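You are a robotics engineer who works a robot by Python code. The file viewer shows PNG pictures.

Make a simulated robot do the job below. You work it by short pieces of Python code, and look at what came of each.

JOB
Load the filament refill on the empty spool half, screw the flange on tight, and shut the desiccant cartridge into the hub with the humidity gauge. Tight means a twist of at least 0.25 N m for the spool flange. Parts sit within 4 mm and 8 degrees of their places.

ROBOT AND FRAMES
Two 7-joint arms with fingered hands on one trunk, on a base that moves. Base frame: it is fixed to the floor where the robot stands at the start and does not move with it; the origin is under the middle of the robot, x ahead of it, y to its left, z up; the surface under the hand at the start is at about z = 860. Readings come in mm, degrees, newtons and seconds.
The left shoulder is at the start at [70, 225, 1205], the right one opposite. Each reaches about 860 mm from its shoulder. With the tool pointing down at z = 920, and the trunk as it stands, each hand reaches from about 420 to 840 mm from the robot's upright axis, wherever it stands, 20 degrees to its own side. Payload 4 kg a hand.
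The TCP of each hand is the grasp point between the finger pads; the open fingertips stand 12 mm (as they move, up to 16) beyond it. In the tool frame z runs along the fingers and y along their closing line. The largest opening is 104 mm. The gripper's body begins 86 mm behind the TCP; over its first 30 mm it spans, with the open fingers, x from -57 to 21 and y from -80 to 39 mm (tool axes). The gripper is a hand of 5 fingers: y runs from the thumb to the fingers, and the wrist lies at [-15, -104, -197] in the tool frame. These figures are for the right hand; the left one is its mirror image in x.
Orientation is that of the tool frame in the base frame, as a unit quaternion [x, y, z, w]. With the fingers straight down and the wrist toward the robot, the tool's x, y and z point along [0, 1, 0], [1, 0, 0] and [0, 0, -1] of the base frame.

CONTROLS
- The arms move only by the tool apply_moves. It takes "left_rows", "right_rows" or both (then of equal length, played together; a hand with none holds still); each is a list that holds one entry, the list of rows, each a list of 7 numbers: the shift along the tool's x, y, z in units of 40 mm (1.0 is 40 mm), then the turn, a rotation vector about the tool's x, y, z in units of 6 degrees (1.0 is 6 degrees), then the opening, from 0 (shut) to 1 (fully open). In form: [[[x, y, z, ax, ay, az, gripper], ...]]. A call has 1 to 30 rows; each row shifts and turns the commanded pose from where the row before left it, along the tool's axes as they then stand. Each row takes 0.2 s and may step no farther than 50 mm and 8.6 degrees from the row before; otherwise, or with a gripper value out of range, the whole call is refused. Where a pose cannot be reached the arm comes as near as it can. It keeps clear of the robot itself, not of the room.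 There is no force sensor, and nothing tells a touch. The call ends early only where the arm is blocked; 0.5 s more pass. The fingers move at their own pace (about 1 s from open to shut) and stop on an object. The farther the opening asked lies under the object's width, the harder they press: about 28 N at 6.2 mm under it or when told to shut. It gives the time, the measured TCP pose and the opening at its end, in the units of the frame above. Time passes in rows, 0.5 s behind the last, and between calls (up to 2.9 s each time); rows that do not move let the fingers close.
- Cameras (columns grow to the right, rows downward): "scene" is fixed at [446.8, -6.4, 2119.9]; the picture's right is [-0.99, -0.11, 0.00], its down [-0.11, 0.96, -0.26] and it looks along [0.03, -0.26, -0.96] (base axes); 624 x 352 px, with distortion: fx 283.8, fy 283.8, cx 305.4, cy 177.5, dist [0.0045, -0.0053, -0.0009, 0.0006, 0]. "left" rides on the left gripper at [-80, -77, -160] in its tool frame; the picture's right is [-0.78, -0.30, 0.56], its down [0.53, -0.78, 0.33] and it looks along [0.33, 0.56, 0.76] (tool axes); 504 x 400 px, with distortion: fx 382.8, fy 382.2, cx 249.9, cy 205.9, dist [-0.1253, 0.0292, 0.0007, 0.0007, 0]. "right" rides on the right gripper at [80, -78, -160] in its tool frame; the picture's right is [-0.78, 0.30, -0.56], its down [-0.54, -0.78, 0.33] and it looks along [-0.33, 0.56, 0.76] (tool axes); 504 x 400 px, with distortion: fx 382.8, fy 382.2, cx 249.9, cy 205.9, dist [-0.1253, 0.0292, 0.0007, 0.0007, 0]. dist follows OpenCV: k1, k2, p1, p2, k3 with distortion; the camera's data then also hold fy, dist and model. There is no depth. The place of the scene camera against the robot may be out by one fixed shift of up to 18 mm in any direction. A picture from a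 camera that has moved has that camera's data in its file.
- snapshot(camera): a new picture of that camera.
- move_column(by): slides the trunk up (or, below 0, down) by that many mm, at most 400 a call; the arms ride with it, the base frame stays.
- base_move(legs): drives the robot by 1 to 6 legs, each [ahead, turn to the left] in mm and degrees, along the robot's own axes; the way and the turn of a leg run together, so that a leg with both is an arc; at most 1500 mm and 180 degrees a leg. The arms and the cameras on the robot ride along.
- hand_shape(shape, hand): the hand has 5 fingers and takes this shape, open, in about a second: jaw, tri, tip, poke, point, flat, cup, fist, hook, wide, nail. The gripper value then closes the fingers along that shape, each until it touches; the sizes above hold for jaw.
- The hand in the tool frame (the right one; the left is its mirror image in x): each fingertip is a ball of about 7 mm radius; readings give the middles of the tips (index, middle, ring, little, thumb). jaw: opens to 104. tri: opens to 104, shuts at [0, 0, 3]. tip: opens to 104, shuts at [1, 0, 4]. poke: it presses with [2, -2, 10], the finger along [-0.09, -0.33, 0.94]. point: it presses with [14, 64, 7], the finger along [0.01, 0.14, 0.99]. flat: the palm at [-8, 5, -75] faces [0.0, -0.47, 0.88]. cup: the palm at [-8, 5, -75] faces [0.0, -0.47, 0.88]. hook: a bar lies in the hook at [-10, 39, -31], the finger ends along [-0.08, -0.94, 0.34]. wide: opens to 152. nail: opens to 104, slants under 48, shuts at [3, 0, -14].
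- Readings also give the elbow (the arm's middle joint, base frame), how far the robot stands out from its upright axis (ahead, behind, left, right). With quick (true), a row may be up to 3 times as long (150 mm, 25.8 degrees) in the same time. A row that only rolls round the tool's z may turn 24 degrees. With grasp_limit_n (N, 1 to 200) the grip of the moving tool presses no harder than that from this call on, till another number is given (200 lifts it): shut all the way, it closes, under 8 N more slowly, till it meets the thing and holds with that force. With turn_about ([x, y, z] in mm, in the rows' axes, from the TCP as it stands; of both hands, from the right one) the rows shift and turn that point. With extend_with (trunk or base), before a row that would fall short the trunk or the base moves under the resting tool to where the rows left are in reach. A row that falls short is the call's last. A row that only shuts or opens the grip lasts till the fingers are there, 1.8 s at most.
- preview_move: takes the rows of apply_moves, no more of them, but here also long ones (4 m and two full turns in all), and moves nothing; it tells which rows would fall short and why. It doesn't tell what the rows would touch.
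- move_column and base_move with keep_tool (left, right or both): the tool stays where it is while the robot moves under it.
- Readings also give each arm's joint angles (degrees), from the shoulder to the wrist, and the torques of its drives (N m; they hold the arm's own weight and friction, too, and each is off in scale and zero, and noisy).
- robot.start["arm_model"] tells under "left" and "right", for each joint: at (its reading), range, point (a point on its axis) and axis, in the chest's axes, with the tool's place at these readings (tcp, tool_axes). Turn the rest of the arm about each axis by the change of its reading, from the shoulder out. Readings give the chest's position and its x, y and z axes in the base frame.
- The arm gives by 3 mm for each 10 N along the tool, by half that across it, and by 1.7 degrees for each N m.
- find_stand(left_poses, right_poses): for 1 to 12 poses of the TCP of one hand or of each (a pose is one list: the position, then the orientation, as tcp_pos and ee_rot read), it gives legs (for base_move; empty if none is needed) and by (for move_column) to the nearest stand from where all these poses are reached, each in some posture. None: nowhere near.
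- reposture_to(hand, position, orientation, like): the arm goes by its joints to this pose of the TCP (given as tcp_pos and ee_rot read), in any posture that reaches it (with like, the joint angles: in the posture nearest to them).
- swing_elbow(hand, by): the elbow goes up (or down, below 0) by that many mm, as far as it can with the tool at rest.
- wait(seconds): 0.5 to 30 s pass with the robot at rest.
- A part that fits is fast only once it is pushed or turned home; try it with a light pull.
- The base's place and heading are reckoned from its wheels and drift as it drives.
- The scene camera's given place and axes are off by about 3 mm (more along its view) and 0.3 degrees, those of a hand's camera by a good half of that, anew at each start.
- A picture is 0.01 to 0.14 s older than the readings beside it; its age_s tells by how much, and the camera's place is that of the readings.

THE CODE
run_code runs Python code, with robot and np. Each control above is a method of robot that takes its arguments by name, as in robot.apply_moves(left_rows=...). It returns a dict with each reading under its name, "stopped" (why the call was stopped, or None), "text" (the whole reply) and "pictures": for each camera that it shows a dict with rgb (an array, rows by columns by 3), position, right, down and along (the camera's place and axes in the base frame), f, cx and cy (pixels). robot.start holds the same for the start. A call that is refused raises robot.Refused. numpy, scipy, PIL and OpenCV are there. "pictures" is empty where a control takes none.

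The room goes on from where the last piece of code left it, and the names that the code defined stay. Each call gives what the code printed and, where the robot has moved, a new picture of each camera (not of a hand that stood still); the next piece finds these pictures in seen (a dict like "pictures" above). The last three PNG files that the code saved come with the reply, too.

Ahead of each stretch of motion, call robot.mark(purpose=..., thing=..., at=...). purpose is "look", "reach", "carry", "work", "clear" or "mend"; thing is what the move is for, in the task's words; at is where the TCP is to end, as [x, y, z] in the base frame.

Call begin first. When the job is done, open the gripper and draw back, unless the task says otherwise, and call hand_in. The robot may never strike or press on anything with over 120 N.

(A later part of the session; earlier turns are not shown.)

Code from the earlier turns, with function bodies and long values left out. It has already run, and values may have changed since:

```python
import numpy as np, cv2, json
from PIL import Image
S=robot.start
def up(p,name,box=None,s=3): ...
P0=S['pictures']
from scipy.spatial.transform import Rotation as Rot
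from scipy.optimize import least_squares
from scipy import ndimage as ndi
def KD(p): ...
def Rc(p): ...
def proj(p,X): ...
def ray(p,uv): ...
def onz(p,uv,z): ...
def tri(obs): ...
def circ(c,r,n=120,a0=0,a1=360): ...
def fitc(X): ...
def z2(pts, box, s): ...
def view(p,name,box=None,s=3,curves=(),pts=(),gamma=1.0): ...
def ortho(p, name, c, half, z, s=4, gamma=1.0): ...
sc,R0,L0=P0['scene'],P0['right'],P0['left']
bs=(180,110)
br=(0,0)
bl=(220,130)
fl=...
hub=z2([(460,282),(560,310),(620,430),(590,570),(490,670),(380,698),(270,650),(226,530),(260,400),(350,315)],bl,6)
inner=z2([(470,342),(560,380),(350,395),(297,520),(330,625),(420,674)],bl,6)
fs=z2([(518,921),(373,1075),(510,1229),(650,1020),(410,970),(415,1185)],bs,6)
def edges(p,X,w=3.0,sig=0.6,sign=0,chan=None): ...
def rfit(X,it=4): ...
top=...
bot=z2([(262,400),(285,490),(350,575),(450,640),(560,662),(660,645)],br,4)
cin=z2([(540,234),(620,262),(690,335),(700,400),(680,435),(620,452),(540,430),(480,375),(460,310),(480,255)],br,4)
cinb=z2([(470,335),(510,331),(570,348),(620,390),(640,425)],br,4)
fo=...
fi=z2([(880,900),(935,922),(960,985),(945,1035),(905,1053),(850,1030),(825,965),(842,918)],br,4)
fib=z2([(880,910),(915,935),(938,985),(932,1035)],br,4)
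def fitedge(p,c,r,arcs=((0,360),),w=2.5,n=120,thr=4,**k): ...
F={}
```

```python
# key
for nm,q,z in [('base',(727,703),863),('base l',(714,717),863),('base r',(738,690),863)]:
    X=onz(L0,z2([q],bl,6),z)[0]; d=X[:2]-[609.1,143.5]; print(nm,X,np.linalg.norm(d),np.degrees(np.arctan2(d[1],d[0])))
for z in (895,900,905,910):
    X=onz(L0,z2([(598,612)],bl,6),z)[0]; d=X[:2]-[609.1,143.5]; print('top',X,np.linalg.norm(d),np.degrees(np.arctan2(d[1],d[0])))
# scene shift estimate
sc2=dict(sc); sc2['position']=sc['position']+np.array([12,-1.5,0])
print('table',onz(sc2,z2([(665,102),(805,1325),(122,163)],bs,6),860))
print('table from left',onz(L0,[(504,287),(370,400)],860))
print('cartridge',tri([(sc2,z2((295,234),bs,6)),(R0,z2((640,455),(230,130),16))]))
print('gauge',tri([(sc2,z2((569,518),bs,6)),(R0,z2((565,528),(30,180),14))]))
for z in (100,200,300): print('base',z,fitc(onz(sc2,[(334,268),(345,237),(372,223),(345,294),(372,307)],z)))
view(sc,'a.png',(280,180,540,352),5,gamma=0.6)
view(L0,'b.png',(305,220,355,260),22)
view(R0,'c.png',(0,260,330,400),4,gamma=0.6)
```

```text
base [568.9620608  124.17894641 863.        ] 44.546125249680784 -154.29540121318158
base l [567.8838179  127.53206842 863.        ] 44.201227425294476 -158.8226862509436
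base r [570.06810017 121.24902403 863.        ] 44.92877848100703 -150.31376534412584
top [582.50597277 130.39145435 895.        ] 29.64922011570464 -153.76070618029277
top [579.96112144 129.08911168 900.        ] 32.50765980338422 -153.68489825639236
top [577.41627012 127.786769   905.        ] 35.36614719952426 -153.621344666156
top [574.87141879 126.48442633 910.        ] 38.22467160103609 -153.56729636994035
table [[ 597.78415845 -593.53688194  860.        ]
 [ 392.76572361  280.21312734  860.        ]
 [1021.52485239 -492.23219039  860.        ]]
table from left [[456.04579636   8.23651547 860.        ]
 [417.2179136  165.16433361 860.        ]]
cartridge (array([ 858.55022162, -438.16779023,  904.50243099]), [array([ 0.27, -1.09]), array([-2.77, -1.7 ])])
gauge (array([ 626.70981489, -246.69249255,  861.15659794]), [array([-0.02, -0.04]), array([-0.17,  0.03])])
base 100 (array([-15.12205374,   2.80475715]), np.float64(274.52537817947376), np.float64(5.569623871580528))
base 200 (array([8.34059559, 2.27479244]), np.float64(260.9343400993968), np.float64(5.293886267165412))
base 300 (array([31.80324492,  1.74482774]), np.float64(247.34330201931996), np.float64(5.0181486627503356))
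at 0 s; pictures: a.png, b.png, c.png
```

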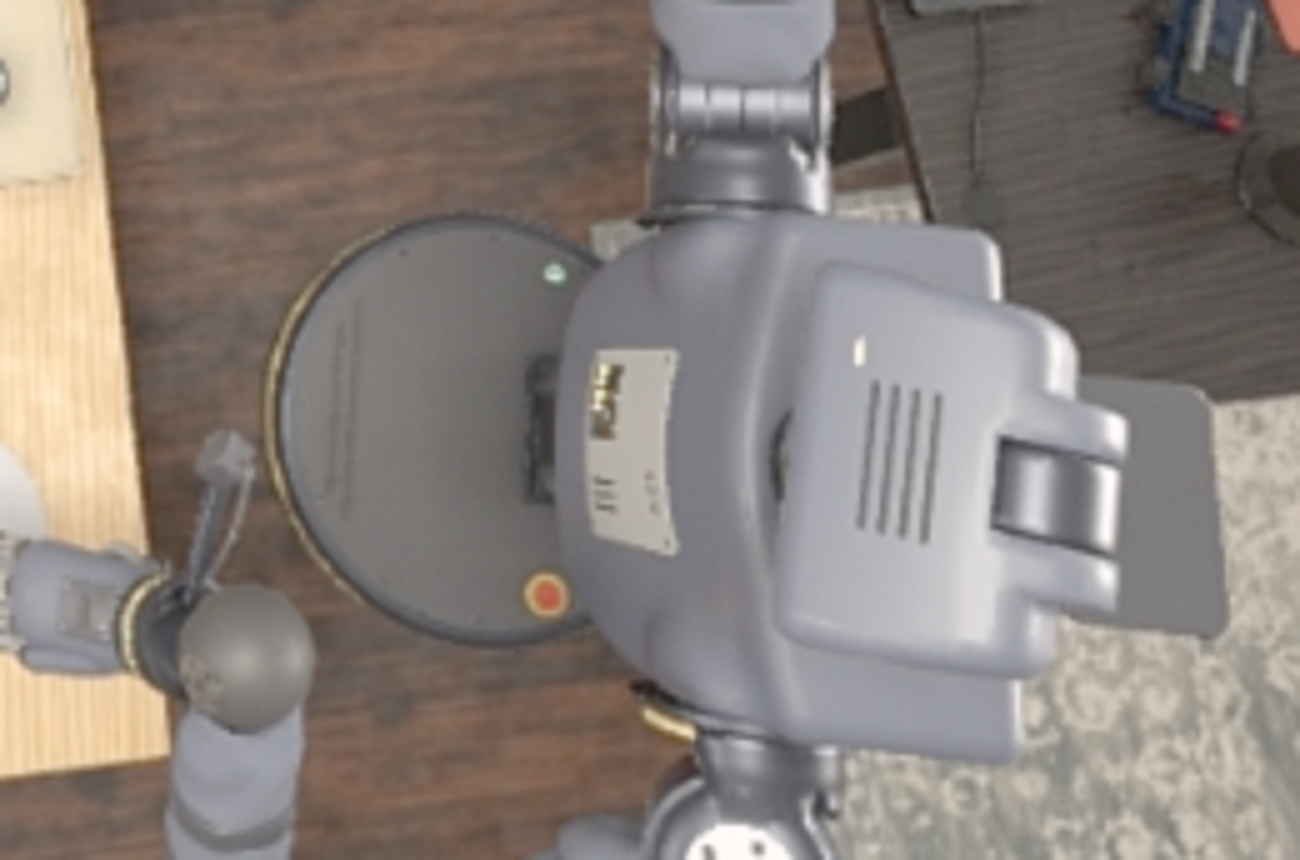

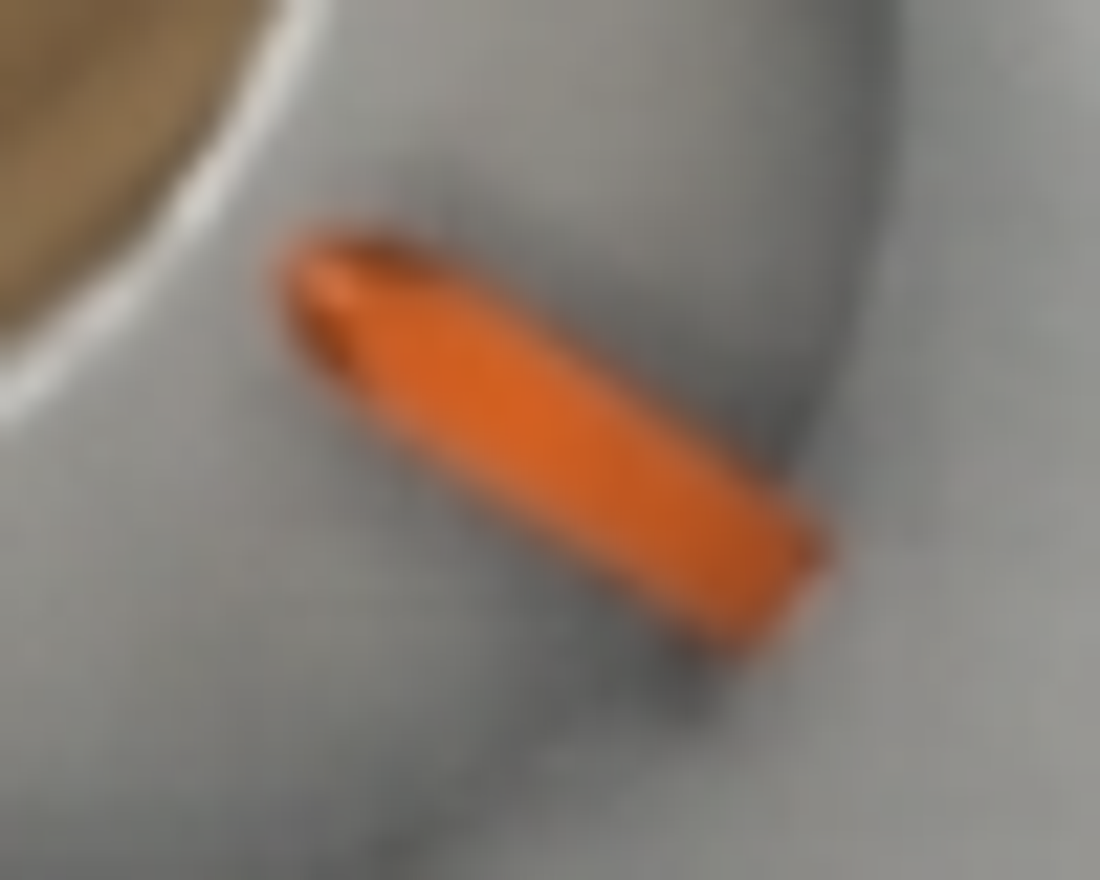

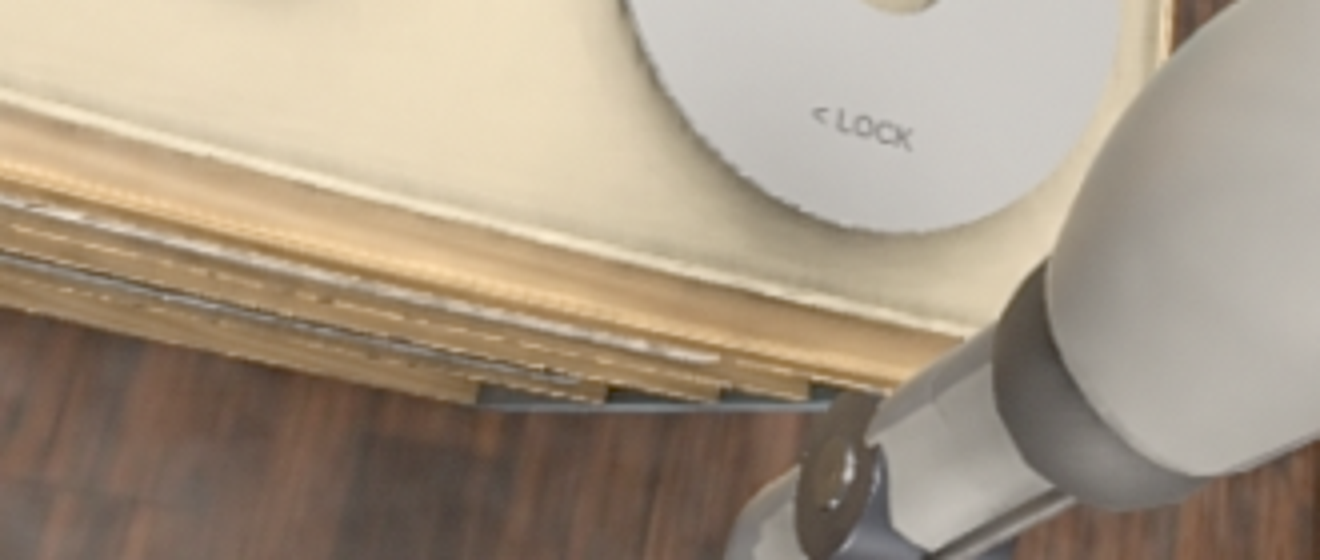

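```python
AM=S['arm_model']
def fk(side,q,full=False):
    m=AM[side]; R=np.eye(3); t=np.zeros(3); pts=[];axs=[]
    for i in range(7):
        a=np.array(m['axis'][i],float);a/=np.linalg.norm(a); p=np.array(m['point'][i],float)
        pts.append(R@p+t); axs.append(R@a)
        Ri=Rot.from_rotvec(a*np.radians(q[i]-m['at'][i])).as_matrix()
        t=R@(p-Ri@p)+t; R=R@Ri
    P=R@np.array(m['tcp'])+t; T=R@np.array(m['tool_axes']).T
    return (P,T,np.array(pts),np.array(axs)) if full else (P,T)
RD=np.array([[0,1,0],[1,0,0],[0,0,-1.]]).T
def Rz(a): return Rot.from_euler('z',a,degrees=True).as_matrix()
def ori(psi,tilt=0,roll=0):
    # psi: heading of tool y; tilt>0: fingers (+y) lower than thumb
    return Rz(psi)@RD@Rot.from_euler('x',tilt,degrees=True).as_matrix()@Rot.from_euler('y',roll,degrees=True).as_matrix()
print(ori(0,17)[:,1])
def ik(side,P,T,q0,stand=(0,0,0,1205.9),marg=4,iters=150):
    B=Rz(stand[2]); P=B.T@(np.array(P)-[stand[0],stand[1],stand[3]]); T=B.T@T
    rg=np.array(AM[side]['range']); lo,hi=rg[:,0]+marg,rg[:,1]-marg; q=np.clip(np.array(q0,float),lo,hi); mid=rg.mean(1); hw=(hi-lo)/2
    for it in range(iters):
        p,t,pts,ax=fk(side,q,True); e=np.r_[(P-p)/200,Rot.from_matrix(T@t.T).as_rotvec()]
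        J=np.vstack([np.cross(ax,p-pts).T/200,ax.T])
        Jp=J.T@np.linalg.inv(J@J.T+1e-3*np.eye(6)); u=(q-mid)/hw
        dq=Jp@e+((np.eye(7)-Jp@J)@(-0.15*u**5) if it<iters-15 else 0); dq*=min(1,0.3/np.abs(dq).max()) if np.abs(dq).max()>0 else 1
        q=np.clip(q+np.degrees(dq),lo,hi)
        if np.linalg.norm(e)<1e-4 and it>20: break
    p,t=fk(side,q); return q,np.linalg.norm(P-p)+200*np.linalg.norm(Rot.from_matrix(T@t.T).as_rotvec())
def hv(a): return np.array([np.cos(np.radians(a)),np.sin(np.radians(a)),0])
REF=np.array([813,-230.3,923]);SP=np.array([609.1,143.5,923]);FL=np.array([698,-435.3,878]);CA=np.array([855,-440,910]);GA=np.array([618,-245,880])
q0=S['right_joint angles']
for stand in [(87,19,25,1206),(100,10,13,1206),(90,-10,20,1206),(110,0,0,1206)]:
    print('STAND',stand)
    for psi in (70,90,110,130):
        q,e=ik('right',REF+67*hv(psi)-[0,0,22],ori(psi,17),q0,stand,iters=60)
        q2,e2=ik('right',SP+67*hv(psi-103)+[0,0,50],ori(psi-103,17),q,stand,iters=60)
        print(psi,np.round(q),round(e,1),'|',np.round(q2),round(e2,1))
# tab direction
for z in (910,915,920):
    X=onz(R0,z2([(608,385),(650,490),(790,322),(845,415)],(230,130),16),z); d=(X[2]+X[3]-X[0]-X[1])/2
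    print(z,X.mean(0),np.linalg.norm(d),np.degrees(np.arctan2(d[1],d[0])),np.linalg.norm(X[0]-X[1]))
```

```text
[ 0.95630476  0.         -0.2923717 ]
STAND (87, 19, 25, 1206)
70 [-62. 136.  22.  53. 160. -51. -71.] 135.5 | [-62. 143.  55.  96.  91. -75. 121.] 106.6
90 [-62. 136.  22.  55. 160. -57. -89.] 117.8 | [-62. 143.  55.  94.  89. -68. 102.] 121.8
110 [ -62.  136.   21.   59.  160.  -61. -107.] 92.8 | [-62. 143.  55.  92.  89. -61.  82.] 139.6
130 [ -62.  135.   20.   62.  156.  -66. -123.] 70.7 | [-62. 143.  56.  90.  92. -55.  62.] 157.4
STAND (100, 10, 13, 1206)
70 [-62. 143.  30.  49. 160. -53. -68.] 235.8 | [-62. 143.  62.  93.  91. -75. 121.] 273.3
90 [-62. 143.  31.  51. 160. -58. -86.] 220.0 | [-62. 143.  62.  91.  89. -68. 102.] 289.6
110 [ -62.  143.   30.   54.  160.  -63. -104.] 198.8 | [-62. 143.  61.  90.  89. -61.  83.] 306.9
130 [ -62.  143.   29.   57.  157.  -68. -121.] 176.5 | [-62. 143.  62.  89.  91. -55.  63.] 323.5
STAND (90, -10, 20, 1206)
70 [-62. 143.  26.  51. 160. -51. -67.] 182.2 | [-62. 143.  59.  91.  92. -76. 121.] 218.4
90 [-62. 143.  27.  53. 160. -56. -85.] 167.0 | [-62. 143.  59.  89.  90. -69. 102.] 234.7
110 [ -62.  143.   25.   56.  160.  -61. -103.] 144.7 | [-62. 143.  59.  88.  90. -62.  83.] 252.5
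130 [ -62.  143.   23.   59.  160.  -66. -121.] 117.7 | [-62. 143.  60.  87.  92. -56.  63.] 269.6
STAND (110, 0, 0, 1206)
70 [-62. 143.  43.  50. 152. -52. -63.] 380.5 | [-49. 143.  22. 104. 130. -19. 120.] 547.3
90 [-62. 143.  43.  51. 154. -57. -82.] 366.1 | [-47. 143.  12. 111. 160.   4.  73.] 607.4
110 [ -62.  143.   43.   53.  153.  -63. -100.] 347.6 | [-48. 143.  14. 109. 160.   7.  50.] 605.5
130 [ -62.  143.   43.   55.  150.  -69. -117.] 327.0 | [-50. 143.  20. 104. 158.   2.  35.] 609.3
910 [ 866.75822227 -447.83831616  910.        ] 28.985584082524184 -35.216287054091595 11.392539346568416
915 [ 861.75994121 -445.53426286  915.        ] 28.634158475316106 -35.216287054091595 11.254414475732247
920 [ 856.76166014 -443.23020956  920.        ] 28.28273286810803 -35.21628705409159 11.116289604896076
at 0 s; pictures: none, as the robot has not moved
```

```python
def ik(side,P,T,q0,stand=(0,0,0,1205.9),marg=3,wc=0.02):
    B=Rz(stand[2]); P=B.T@(np.array(P)-[stand[0],stand[1],stand[3]]); T=B.T@T
    rg=np.array(AM[side]['range']); lo,hi=rg[:,0]+marg,rg[:,1]-marg; q=np.clip(np.array(q0,float),lo+.1,hi-.1); mid=rg.mean(1); hw=(hi-lo)/2
    def f(q):
        p,t=fk(side,q); return np.r_[(p-P),200*Rot.from_matrix(t@T.T).as_rotvec(),wc*50*((q-mid)/hw)**3]
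    def J(q):
        p,t,pts,ax=fk(side,q,True)
        return np.vstack([np.cross(ax,p-pts).T*np.pi/180,200*ax.T*np.pi/180,np.diag(wc*150*((q-mid)/hw)**2/hw)])
    r=least_squares(f,q,jac=J,bounds=(lo,hi),max_nfev=60)
    return r.x,np.linalg.norm(r.fun[:6])
qn=np.array([60,35,40,100,-40,60,0.])
import time;t0=time.time()
for stand in [(87,19,25,1206),(100,10,13,1206)]:
    print('STAND',stand)
    for nm,qq in (('start',q0),('norm',[80,50,-30,70,0,-60,-60]),('norm2',[80,50,50,70,100,-60,-60])):
      for psi in (70,100,130):
        q,e=ik('right',REF+67*hv(psi)-[0,0,22],ori(psi,17),qq,stand)
        q2,e2=ik('right',SP+67*hv(psi-103)+[0,0,50],ori(psi-103,17),q,stand)
        print(nm,psi,np.round(q),round(e,1),'|',np.round(q2),round(e2,1),np.round(fk('right',q2,True)[2][3]))
print(time.time()-t0)
def pose7(P,T): return list(map(float,P))+list(map(float,Rot.from_matrix(T).as_quat()))
r=robot.find_stand(right_poses=[pose7(REF+67*hv(100)-[0,0,22],ori(100,17)),pose7(SP+67*hv(-3)+[0,0,50],ori(-3,17)),pose7(CA,ori(55)),pose7(FL+64*hv(0),ori(0))])
print(r)
```

```text
STAND (87, 19, 25, 1206)
start 70 [-63. 136.  14.  65. 161. -40. -69.] 27.5 | [-63. 144.  53. 103.  88. -68. 121.] 35.9 [ 321. -406.  115.]
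start 100 [-63. 135.  16.  66. 161. -51. -96.] 20.8 | [-63. 144.  52. 102.  85. -56.  94.] 45.3 [ 321. -406.  115.]
start 130 [ -63.  137.   13.   67.  161.  -61. -125.] 10.3 | [-63. 144.  52. 102.  86. -45.  66.] 57.0 [ 321. -406.  115.]
norm 70 [ 61.  49. -44.  49.  77. -82. -54.] 0.0 | [ 100.   33. -106.   94.   80.  -89.  119.] 0.0 [ 354. -389.   42.]
norm 100 [ 65.  53. -59.  55.  92. -86. -78.] 0.0 | [ 94.  32. -98.  90.  73. -83.  88.] 0.0 [ 360. -383.   18.]
norm 130 [  75.   59.  -81.   61.  104.  -88. -104.] 0.0 | [ 89.  30. -92.  87.  73. -77.  57.] 0.0 [ 366. -371.   -4.]
norm2 70 [ 58.  47. -36.  49.  71. -85. -55.] 0.0 | [ 100.   33. -106.   94.   80.  -89.  119.] 0.0 [ 354. -389.   42.]
norm2 100 [ 65.  54. -59.  55.  92. -86. -78.] 0.0 | [ 94.  32. -98.  90.  73. -83.  88.] 0.0 [ 360. -383.   18.]
norm2 130 [  63.   56.  -58.   61.   93.  -95. -103.] 0.0 | [ 89.  30. -92.  87.  73. -77.  57.] 0.0 [ 366. -371.   -4.]
STAND (100, 10, 13, 1206)
start 70 [-63. 144.  23.  73. 157. -31. -65.] 66.4 | [-63. 144.  56. 110.  84. -56. 120.] 110.4 [ 321. -405.  116.]
start 100 [-63. 144.  24.  75. 158. -41. -93.] 58.7 | [-63. 144.  56. 109.  79. -45.  95.] 123.3 [ 321. -406.  116.]
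start 130 [ -63.  144.   24.   75.  154.  -52. -119.] 48.8 | [-63. 144.  55. 110.  79. -34.  68.] 138.0 [ 321. -406.  116.]
norm 70 [ 72.  29. -55.  35.  76. -80. -58.] 0.0 | [  98.   14. -104.   82.   81.  -87.  115.] 0.0 [ 392. -284.   42.]
norm 100 [ 76.  34. -74.  43.  96. -83. -81.] 0.0 | [ 93.  12. -97.  78.  74. -82.  83.] 0.0 [ 396. -276.   15.]
norm 130 [  78.   38.  -81.   50.  101.  -90. -106.] 0.0 | [ 89.  10. -91.  74.  74. -76.  52.] 0.0 [ 398. -262.   -7.]
norm2 70 [ 72.  28. -53.  35.  75. -81. -58.] 0.0 | [  98.   14. -104.   82.   81.  -87.  115.] 0.0 [ 392. -284.   41.]
norm2 100 [ 73.  33. -66.  43.  89. -86. -81.] 0.0 | [ 93.  12. -97.  78.  74. -82.  83.] 0.0 [ 396. -276.   15.]
norm2 130 [  79.   38.  -84.   50.  103.  -89. -106.] 0.0 | [ 89.  10. -91.  74.  74. -76.  52.] 0.0 [ 398. -262.   -7.]
3.3249897956848145
{'stopped': None, 'text': 'legs: [[0.0, -26.6], [167.7, 0.0], [0.0, 56.6]]\nby: 0.0', 'legs': [[0.0, -26.6], [167.7, 0.0], [0.0, 56.6]], 'by': 0.0, 'pictures': {}}
at 0 s; pictures: scene
```

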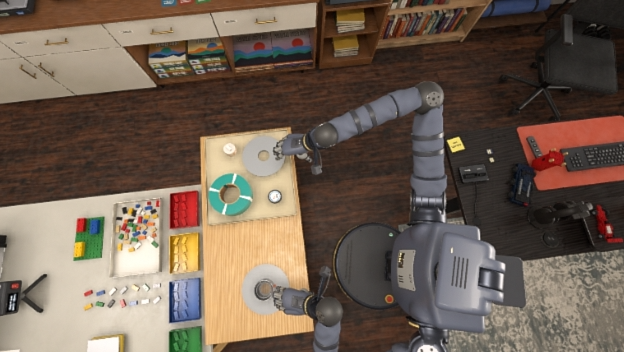

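```python
robot.mark(purpose="reach",thing="filament refill",at=[801,-164,905])
r=robot.base_move(legs=[[90,24]])
print(r['text'])
last=r
```

```text
time_s: 1.8
left_tcp_pos: [472.3, 322.3, 1092.1]
left_ee_rot: [0.541, 0.841, 0.0, 0.0]
left_width: 103.5
left_shape: jaw
left_fingertips: [[-6.0, 58.1, 3.8], [10.1, 58.7, 3.3], [28.0, 59.5, -0.2], [42.7, 57.1, -18.5], [0.7, -58.2, 2.8]]
left_joint angles: [69.5, 32.4, -49.2, 126.0, 50.9, -115.2, 66.9]
left_joint torques: [15.49, 0.28, 5.37, -1.0, -0.29, 0.36, 0.07]
left_elbow: [236.3, 517.1, 1115.0]
right_tcp_pos: [712.3, -71.6, 1163.1]
right_ee_rot: [0.541, 0.841, 0.0, -0.001]
right_width: 103.4
right_shape: jaw
right_fingertips: [[6.1, 57.8, 2.1], [-11.2, 59.2, 4.0], [-28.0, 59.0, 0.2], [-43.4, 57.4, -19.7], [0.3, -59.6, 1.6]]
right_joint angles: [-18.0, 125.8, 24.7, 107.5, 101.4, -51.2, 37.7]
right_joint torques: [9.66, 9.1, 6.57, -3.22, -0.45, 0.74, 0.04]
right_elbow: [424.1, -362.5, 1388.8]
trunk travel left (down, up): [-700.0, 240.0]
robot x, y, heading: [85.9, 16.9, 24.3]
stands out: [607.0, 270.0, 465.0, 570.0]
chest position: [89.1, 17.0, 1204.1]
chest axes: [[0.9103, 0.414, 0.001], [-0.414, 0.9103, 0.001], [-0.0005, -0.0013, 1.0]]
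at 2 s; pictures: scene, right, left
```

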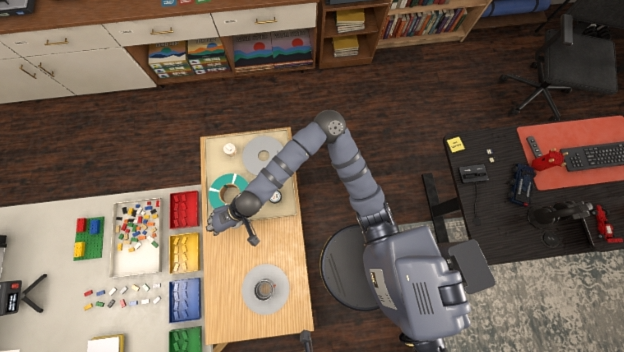

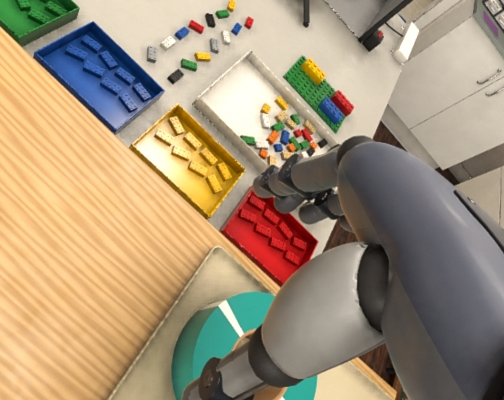

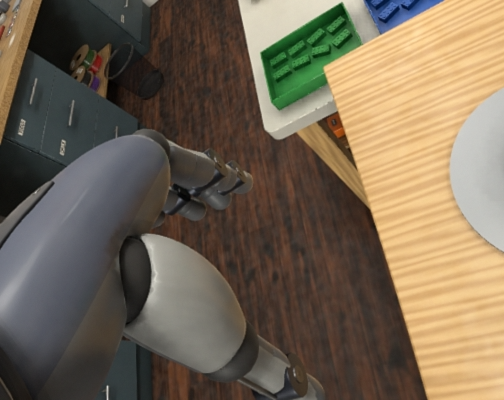

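```python
P1=dict(seen)
def pose_of(r,side): return np.array(r[side+'_tcp_pos'],float),Rot.from_quat(r[side+'_ee_rot']).as_matrix()
def stand_of(r):
    c=r['chest position']; a=r['chest axes'][0]; return (c[0],c[1],np.degrees(np.arctan2(a[1],a[0])),c[2])
ST=stand_of(last); print(ST)
def fkw(side,q,st=None):
    st=st or ST; p,t,pts,ax=fk(side,q,True); B=Rz(st[2]); o=np.array([st[0],st[1],st[3]]); return B@p+o,B@t,pts@B.T+o
# camera mounts in the tool frame
CM={}
for side in('left','right'):
    P,T=pose_of(S,side); p=P0[side]; CM[side]=(T.T@(p['position']-P),Rc(p)@T); print(side,CM[side])
def simcam(side,P,T):
    p=dict(P0[side]); p['position']=P+T@CM[side][0]; R=CM[side][1]@T.T; p['right'],p['down'],p['along']=R; return p
def simview(side,P,T,name,curves): view(simcam(side,P,T),name,None,2,curves=curves)
def refill_curves(c): return [circ(c,92),circ(c,42.3),circ(np.array(c)-[0,0,60],92)]
def spool_curves(c): return [circ((c[0],c[1],863),101),circ((c[0],c[1],923),39),circ((c[0],c[1],863),41)]
Pg=REF+67*hv(100); Pg[2]=1030; Tg=ori(100,14)
qg,e=ik('right',Pg,Tg,[65,53,-59,55,92,-86,-78],ST); print(np.round(qg),e)
qa=np.array(last['right_joint angles'])
for s in np.linspace(0,1,11):
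    p,t,pts=fkw('right',qa+(qg-qa)*s); print(round(s,1),np.round(p),np.round(t[:,2],2),np.round(pts[3]))
simview('right',Pg,Tg,'a.png',refill_curves(REF))
view(P1['right'],'b.png',(150,270,350,400),5,curves=refill_curves(REF))
view(P1['left'],'c.png',(400,60,504,280),5,curves=spool_curves(SP))
```

```text
(89.1, 17.0, np.float64(24.455809112158594), 1204.1)
left (array([ -79.87197957,  -76.07197957, -161.32089389]), array([[-0.77654852, -0.29568586,  0.55636523],
       [ 0.53403692, -0.77746592,  0.33219168],
       [ 0.33433062,  0.55508253,  0.76164718]]))
right (array([  79.77381692,  -77.57381692, -160.02287669]), array([[-0.77648063,  0.29683786, -0.55584631],
       [-0.53465098, -0.7772005 ,  0.33182482],
       [-0.33350586,  0.55483932,  0.76218579]]))
[ 91.  57. -83.  56. 108. -91. -75.] 0.0036906962091033356
0.0 [ 714.  -71. 1163.] [ 0.  0. -1.] [ 426. -365. 1389.]
0.1 [ 738. -162. 1173.] [ 0.02 -0.02 -1.  ] [ 400. -403. 1364.]
0.2 [ 745. -239. 1160.] [-0.01 -0.02 -1.  ] [ 383. -432. 1330.]
0.3 [ 744. -291. 1130.] [-0.06 -0.01 -1.  ] [ 376. -450. 1290.]
0.4 [ 742. -316. 1089.] [-0.11  0.01 -0.99] [ 381. -457. 1249.]
0.5 [ 742. -316. 1047.] [-0.16  0.01 -0.99] [ 396. -453. 1213.]
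0.6 [ 747. -296. 1013.] [-0.19 -0.   -0.98] [ 421. -439. 1185.]
0.7 [ 756. -264.  992.] [-0.19 -0.04 -0.98] [ 451. -416. 1170.]
0.8 [ 769. -227.  988.] [-0.15 -0.1  -0.98] [ 483. -387. 1168.]
0.9 [ 784. -192. 1000.] [-0.07 -0.17 -0.98] [ 512. -354. 1182.]
1.0 [ 801. -164. 1030.] [ 0.04 -0.24 -0.97] [ 535. -319. 1210.]
at 2 s; pictures: a.png, b.png, c.png
```

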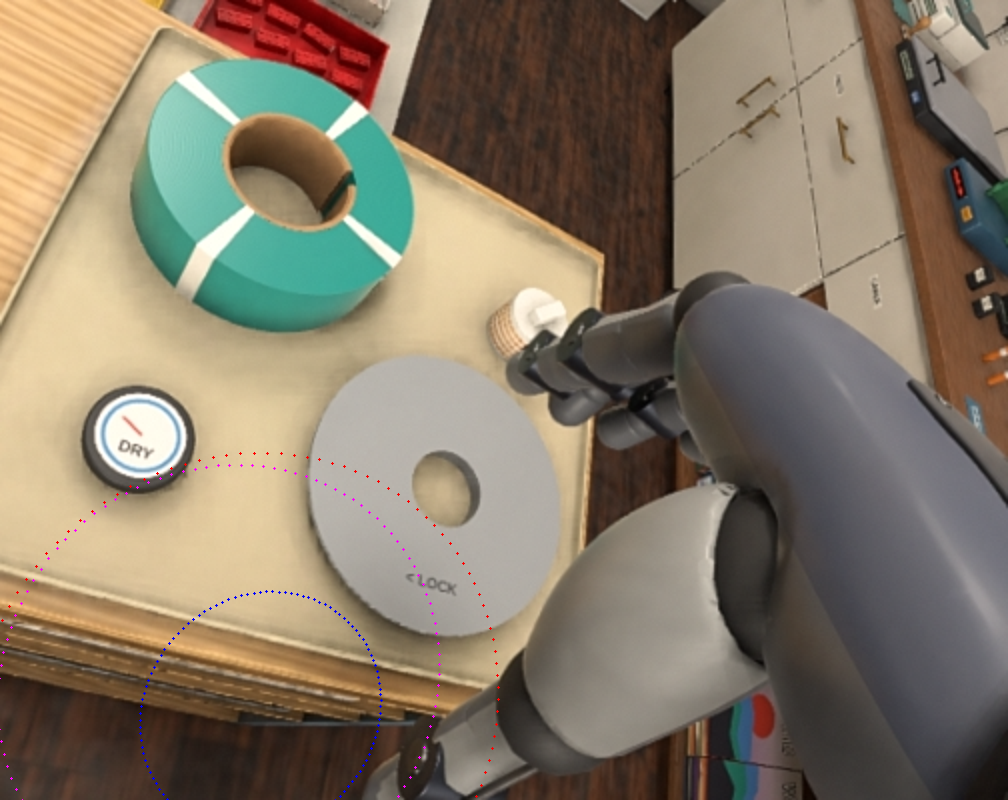

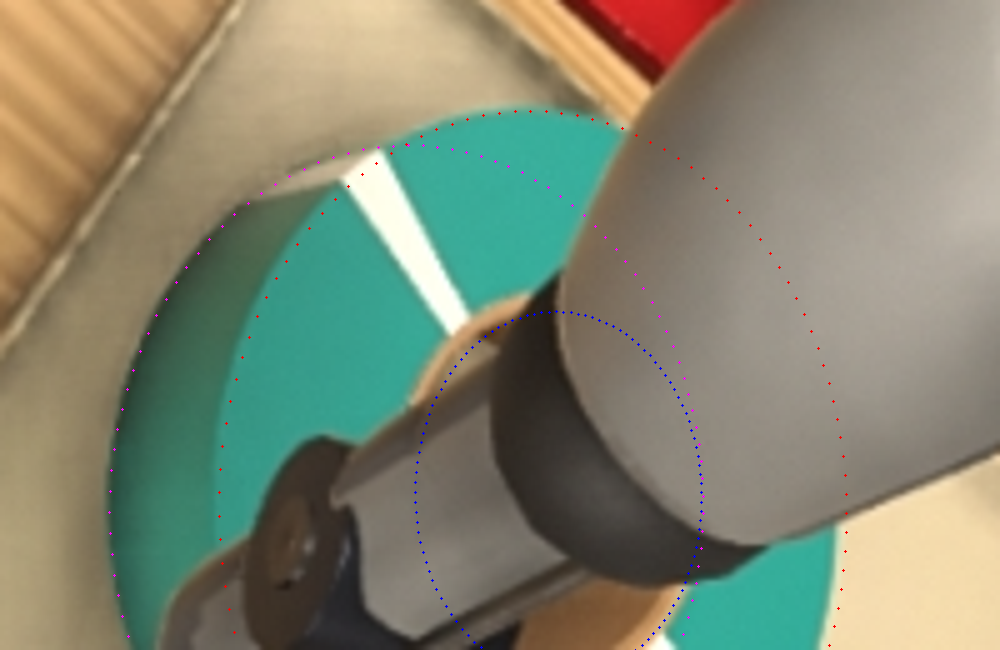

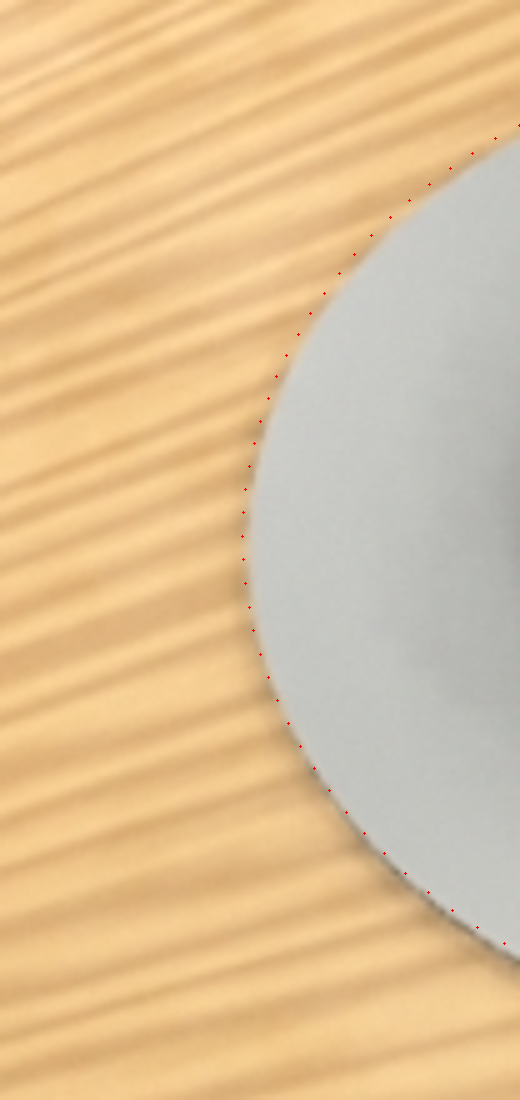

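```python
Pg=REF+67*hv(100); Pg[2]=1050; Tg=ori(100,14)
robot.mark(purpose="reach",thing="filament refill",at=[801,-164,905])
r=robot.reposture_to(hand="right",position=list(map(float,Pg)),orientation=list(map(float,Rot.from_matrix(Tg).as_quat())),like=[75,55,-65,56,95,-88,-77])
print(r['text']); last=r
```

```text
time_s: 5.7
left_tcp_pos: [473.8, 321.6, 1091.9]
left_ee_rot: [0.541, 0.841, 0.0, 0.0]
left_width: 103.5
left_shape: jaw
left_fingertips: [[-6.0, 58.1, 3.8], [10.1, 58.7, 3.3], [28.0, 59.5, -0.2], [42.7, 57.1, -18.5], [0.7, -58.2, 2.8]]
left_joint angles: [69.2, 32.6, -49.4, 126.1, 50.7, -114.9, 66.9]
left_joint torques: [15.49, 0.45, 5.61, -0.93, -0.15, 0.37, -0.06]
left_elbow: [238.8, 516.1, 1118.0]
right_tcp_pos: [802.8, -164.4, 1050.1]
right_ee_rot: [-0.086, 0.989, -0.119, 0.011]
right_width: 103.4
right_shape: jaw
right_fingertips: [[6.1, 57.8, 2.1], [-11.2, 59.2, 4.0], [-28.0, 59.0, 0.2], [-43.4, 57.4, -19.7], [0.3, -59.6, 1.6]]
right_joint angles: [81.1, 54.2, -58.8, 55.2, 94.5, -100.5, -73.1]
right_joint torques: [14.44, 2.05, 5.9, 2.56, 0.49, 0.28, 0.08]
right_elbow: [540.3, -310.0, 1185.7]
trunk travel left (down, up): [-700.0, 240.0]
robot x, y, heading: [85.9, 16.9, 24.3]
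stands out: [645.0, 270.0, 467.0, 567.0]
chest position: [89.5, 18.9, 1206.5]
chest axes: [[0.9102, 0.4143, 0.0], [-0.4143, 0.9102, 0.0003], [0.0001, -0.0002, 1.0]]
at 6 s; pictures: scene, right
```

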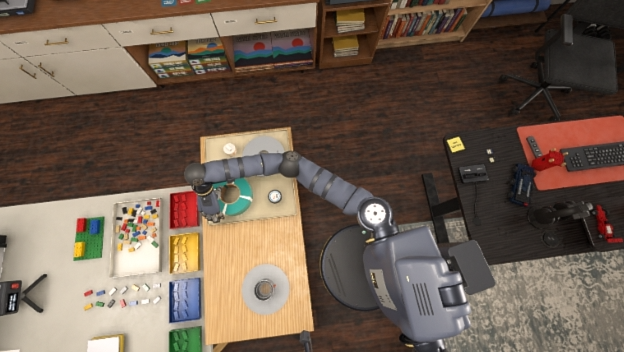

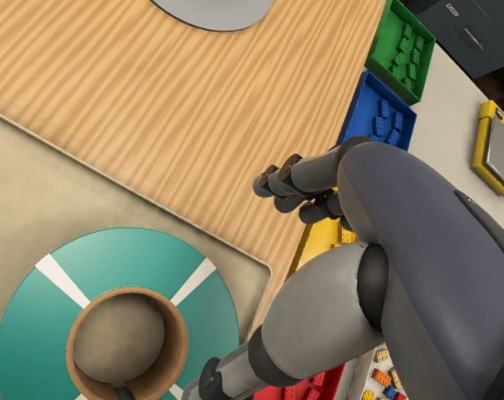

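```python
P2=dict(seen); R2=P2['right']; ST=stand_of(last)
for z in (921,924,927,930):
    a=fitedge(R2,(812.5,-230.4,z),46.3,arcs=((-30,280),),w=3.5,chan=(1,-1,0),thr=2)[0]
    b=fitedge(R2,(812.5,-230.4,z),91.6,arcs=((25,200),),w=3.5,chan=(1,-1,0),thr=2)[0]
    c=rfit(onz(R0,F['rco'][1],z)); d=rfit(onz(R0,F['rt'][1],z))
    print(z,a,b,'\n   R0',c,d)
view(R2,'a.png',(0,215,260,400),5,curves=refill_curves((812.5,-230.4,924)))
ortho(R2,'b.png',(812.5,-230.4),100,924,s=5)
view(R2,'c.png',(130,0,290,50),8,curves=spool_curves(SP))
```

```text
921 (array([ 813.62, -227.29]), np.float64(46.15), np.float64(0.05), 88) (array([ 813.5 , -227.21]), np.float64(91.74), np.float64(0.1), 50) 
   R0 (array([ 814.3 , -230.27]), np.float64(46.6), np.float64(0.19), 110) (array([ 814.21, -229.98]), np.float64(92.08), np.float64(0.45), 95)
924 (array([ 812.79, -227.17]), np.float64(45.69), np.float64(0.05), 86) (array([ 812.69, -227.13]), np.float64(90.87), np.float64(0.09), 49) 
   R0 (array([ 811.61, -230.48]), np.float64(46.26), np.float64(0.18), 110) (array([ 811.52, -230.19]), np.float64(91.39), np.float64(0.45), 95)
927 (array([ 811.96, -227.04]), np.float64(45.24), np.float64(0.05), 87) (array([ 811.82, -226.95]), np.float64(89.9), np.float64(0.09), 50) 
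   R0 (array([ 808.92, -230.68]), np.float64(45.91), np.float64(0.18), 110) (array([ 808.84, -230.39]), np.float64(90.71), np.float64(0.44), 95)
930 (array([ 811.11, -226.91]), np.float64(44.77), np.float64(0.05), 88) (array([ 811.02, -226.89]), np.float64(89.05), np.float64(0.09), 49) 
   R0 (array([ 806.23, -230.89]), np.float64(45.56), np.float64(0.18), 110) (array([ 806.15, -230.6 ]), np.float64(90.02), np.float64(0.44), 95)
at 6 s; pictures: a.png, b.png, c.png
```

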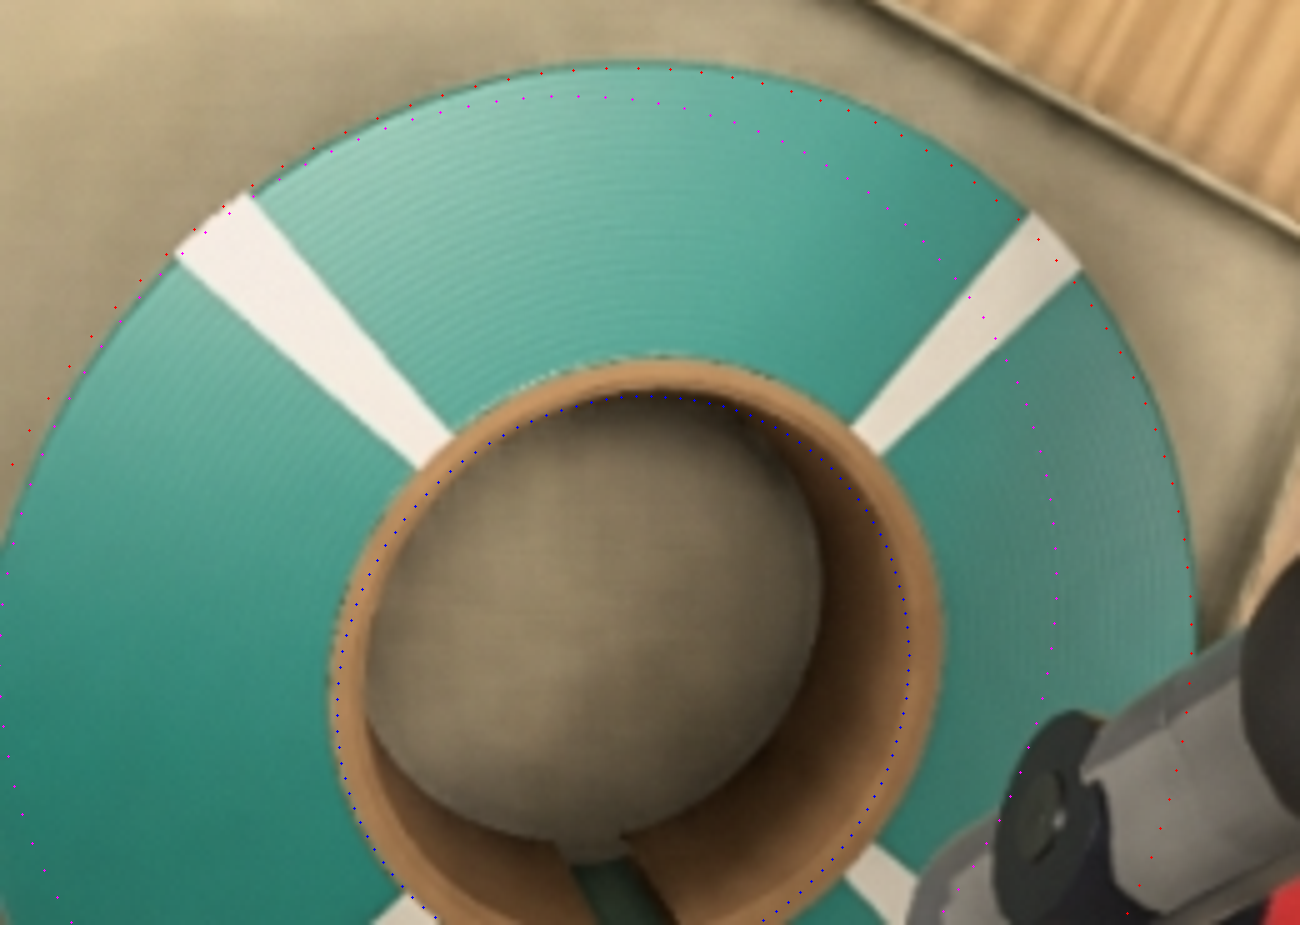

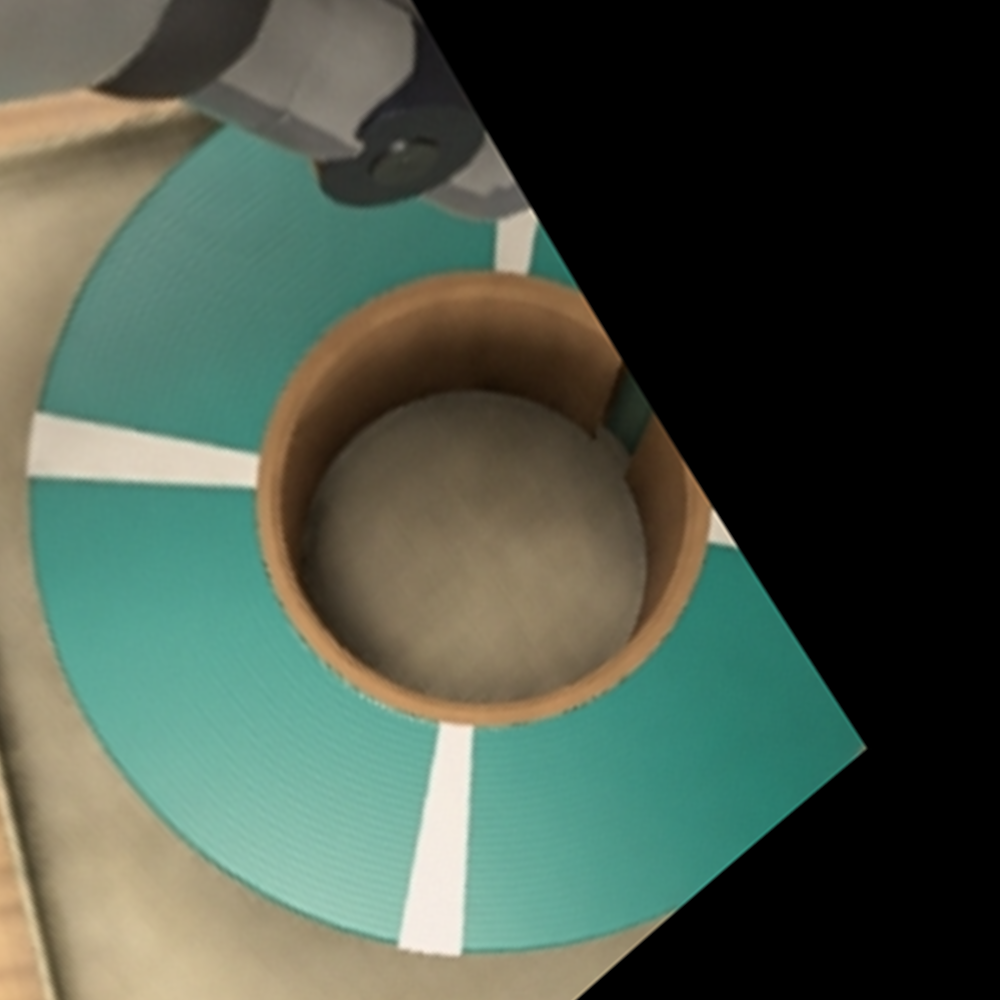

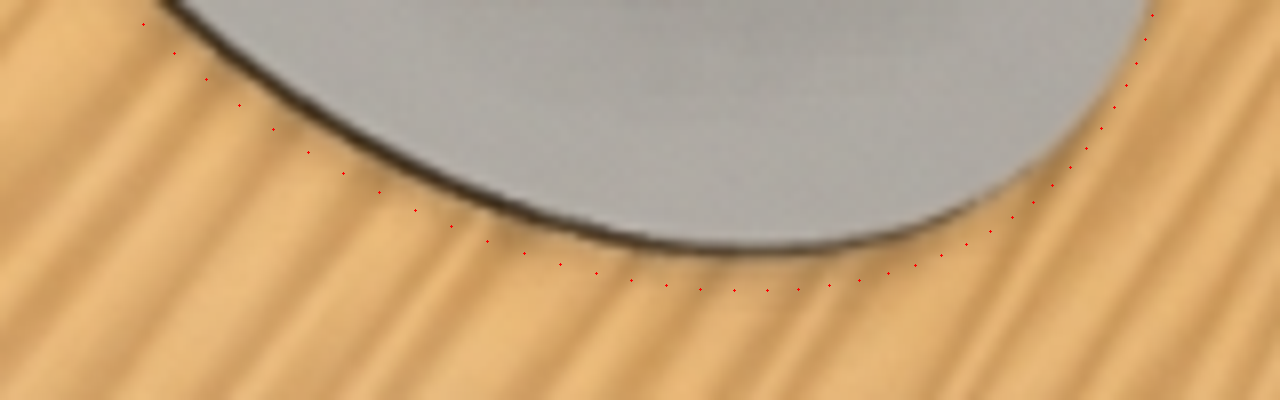

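```python
from scipy.spatial.transform import Slerp
CMD={s:[*pose_of(last,s),1.0] for s in('left','right')}
def dense(start,wps,rnd=0):
    """wps: list of (P,T,g). returns dense poses with rounded corners"""
    W=[start]+list(wps); Ps=[];Ts=[];Gs=[]
    for a,b in zip(W[:-1],W[1:]):
        L=max(np.linalg.norm(np.array(b[0])-a[0]),np.degrees(Rot.from_matrix(a[1].T@b[1]).magnitude())*5,1e-3); n=max(2,int(L))
        sl=Slerp([0,1],Rot.from_matrix([a[1],b[1]])); s=np.arange(n)/n
        Ps+=list(np.array(a[0])+np.outer(s,np.array(b[0])-a[0])); Ts+=list(sl(s).as_quat()); Gs+=list(a[2]+s*(b[2]-a[2]))
    Ps.append(np.array(W[-1][0],float));Ts.append(Rot.from_matrix(W[-1][1]).as_quat());Gs.append(W[-1][2])
    Ps=np.array(Ps);Ts=np.array(Ts);Gs=np.array(Gs)
    for i in range(1,len(Ts)):
        if Ts[i]@Ts[i-1]<0: Ts[i]*=-1
    if rnd:
        k=min(rnd,len(Ps)-1)
        def sm(A):
            B=np.vstack([2*A[0]-A[k:0:-1],A,2*A[-1]-A[-2:-k-2:-1]]); return ndi.uniform_filter1d(B,2*k+1,axis=0)[k:-k]
        Ps=sm(Ps);Ts=sm(Ts)
    return Ps,Rot.from_quat(Ts),Gs
def sample(D,n,ease=True):
    Ps,Ts,Gs=D; u=np.arange(1,n+1)/n
    if ease and n>=4:
        v=np.minimum(1,np.minimum(np.arange(1,n+1),np.arange(n,0,-1))/2.5); u=np.cumsum(v)/v.sum()
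    x=u*(len(Ps)-1); i=np.arange(len(Ps)); sl=Slerp(i,Ts)
    return [(np.array([np.interp(t,i,Ps[:,k]) for k in range(3)]),sl(min(t,i[-1])).as_matrix(),float(np.interp(t,i,Gs))) for t in x]
def torows(start,poses):
    P,T=start[0],start[1]; rows=[]
    for p,t,g in poses:
        rows.append([*map(float,T.T@(p-P)/40),*map(float,np.degrees(Rot.from_matrix(T.T@t).as_rotvec())/6),float(np.clip(g,0,1))]); P,T=p,t
    return rows
def plan(v=40,w=8,rnd=0,ease=True,n=None,**hands):
    D={s:dense(CMD[s],wp,rnd) for s,wp in hands.items()}
    for m in range(n or 1,200):
        ps={s:sample(D[s],m,ease) for s in D}; rows={s:torows(CMD[s],ps[s]) for s in D}
        if all(np.linalg.norm(r[:3])*40<=v and np.linalg.norm(r[3:6])*6<=w for s in rows for r in rows[s]): return ps
def preview(ps):
    r=robot.preview_move(**{s+'_rows':[torows(CMD[s],ps[s])] for s in ps}); print(len(list(ps.values())[0]),'rows:',r['text'])
def brief(r):
    print('t',r['time_s'],'stopped',r['stopped'])
    for s in('left','right'):
        P,T=pose_of(r,s); print(s,P,'err',np.round(P-CMD[s][0],1),'rot err',np.round(np.degrees(Rot.from_matrix(T@CMD[s][1].T).as_rotvec()),2),'w',r[s+'_width'],'\n  q',r[s+'_joint angles'],'tq',r[s+'_joint torques'],'\n  tips',r[s+'_fingertips'])
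def run(ps,**kw):
    global last
    n=len(list(ps.values())[0])
    for i in range(0,n,30):
        r=robot.apply_moves(**{s+'_rows':[torows(CMD[s],ps[s][i:i+30])] for s in ps},**kw); last=r
        for s in ps: CMD[s]=list(ps[s][i:i+30][-1])
        if r['stopped']: print('STOPPED',r['text']); break
    brief(r); return r
REF=np.array([812.5,-228,925.])
Pg=REF+68*hv(100); Pg[2]=910; Tg=ori(100,14)
PL=np.array([440,150,935.]);TL=ori(0,-35)
print(ik('left',PL,TL,last['left_joint angles'],ST))
simview('left',PL,TL,'a.png',spool_curves(SP)+refill_curves(SP+[0,0,75]))
ps=plan(v=30,rnd=25,right=[(Pg+[0,0,50],Tg,0.77),(Pg,Tg,0.77)],left=[(PL+[0,30,60],ori(5,-25),0.1),(PL,TL,0.1)])
preview(ps)
```

```text
(array([  9.45754655,  23.81622919, -65.53758218, 138.74308043,
       -32.84797774, -69.14701956,  48.0400828 ]), np.float64(0.017879567536596037))
10 rows: left hand would fall short: row 6, 7, 8 (row 6: joint 4 at its end (1 is at the shoulder); short by 28.0 mm and 5.0 degrees; another posture of the arm reaches the last pose; with extend_with the robot looks for a place from which the rows are in reach)
left fingertips at the last pose, as now bent (base frame): [[489.0, 145.0, 966.0], [490.0, 162.0, 966.0], [488.0, 179.0, 970.0], [475.0, 194.0, 983.0], [392.0, 151.0, 900.0]]
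right fingertips at the last pose, as now bent (base frame): [[784.0, -108.0, 893.0], [800.0, -104.0, 892.0], [817.0, -100.0, 895.0], [831.0, -95.0, 914.0], [809.0, -218.0, 923.0]]
at 6 s; pictures: scene, a.png
```

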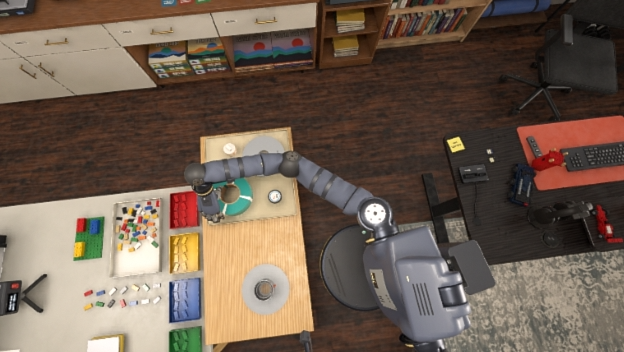

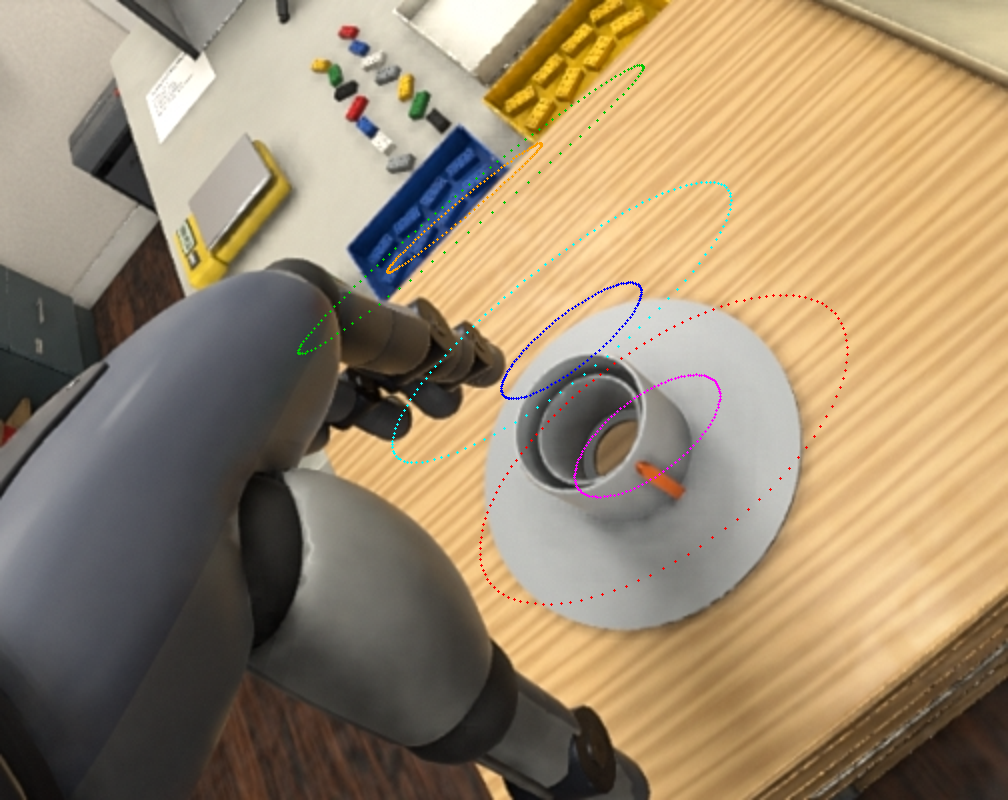

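```python
PL=np.array([462,250,930.]);TL=ori(-22,-28)
print(ik('left',PL,TL,last['left_joint angles'],ST))
simview('left',PL,TL,'a.png',spool_curves(SP)+refill_curves(SP+[0,0,75]))
ps=plan(v=30,rnd=25,right=[(Pg+[0,0,50],Tg,0.77),(Pg,Tg,0.77)],left=[(np.array([480,280,985.]),ori(-8,-12),1),(PL,TL,1)])
preview(ps)
```

```text
(array([ 23.49093945,  50.33798291, -49.89960043, 133.07261791,
        25.52542159, -39.98933235,  27.47500436]), np.float64(0.006181477743828118))
9 rows: every row is in reach
left fingertips at the last pose, as now bent (base frame): [[508.0, 225.0, 955.0], [515.0, 241.0, 954.0], [521.0, 257.0, 958.0], [516.0, 275.0, 974.0], [414.0, 270.0, 901.0]]
right fingertips at the last pose, as now bent (base frame): [[784.0, -108.0, 893.0], [800.0, -104.0, 891.0], [817.0, -100.0, 895.0], [831.0, -95.0, 914.0], [809.0, -218.0, 922.0]]
at 6 s; pictures: scene, a.png
```

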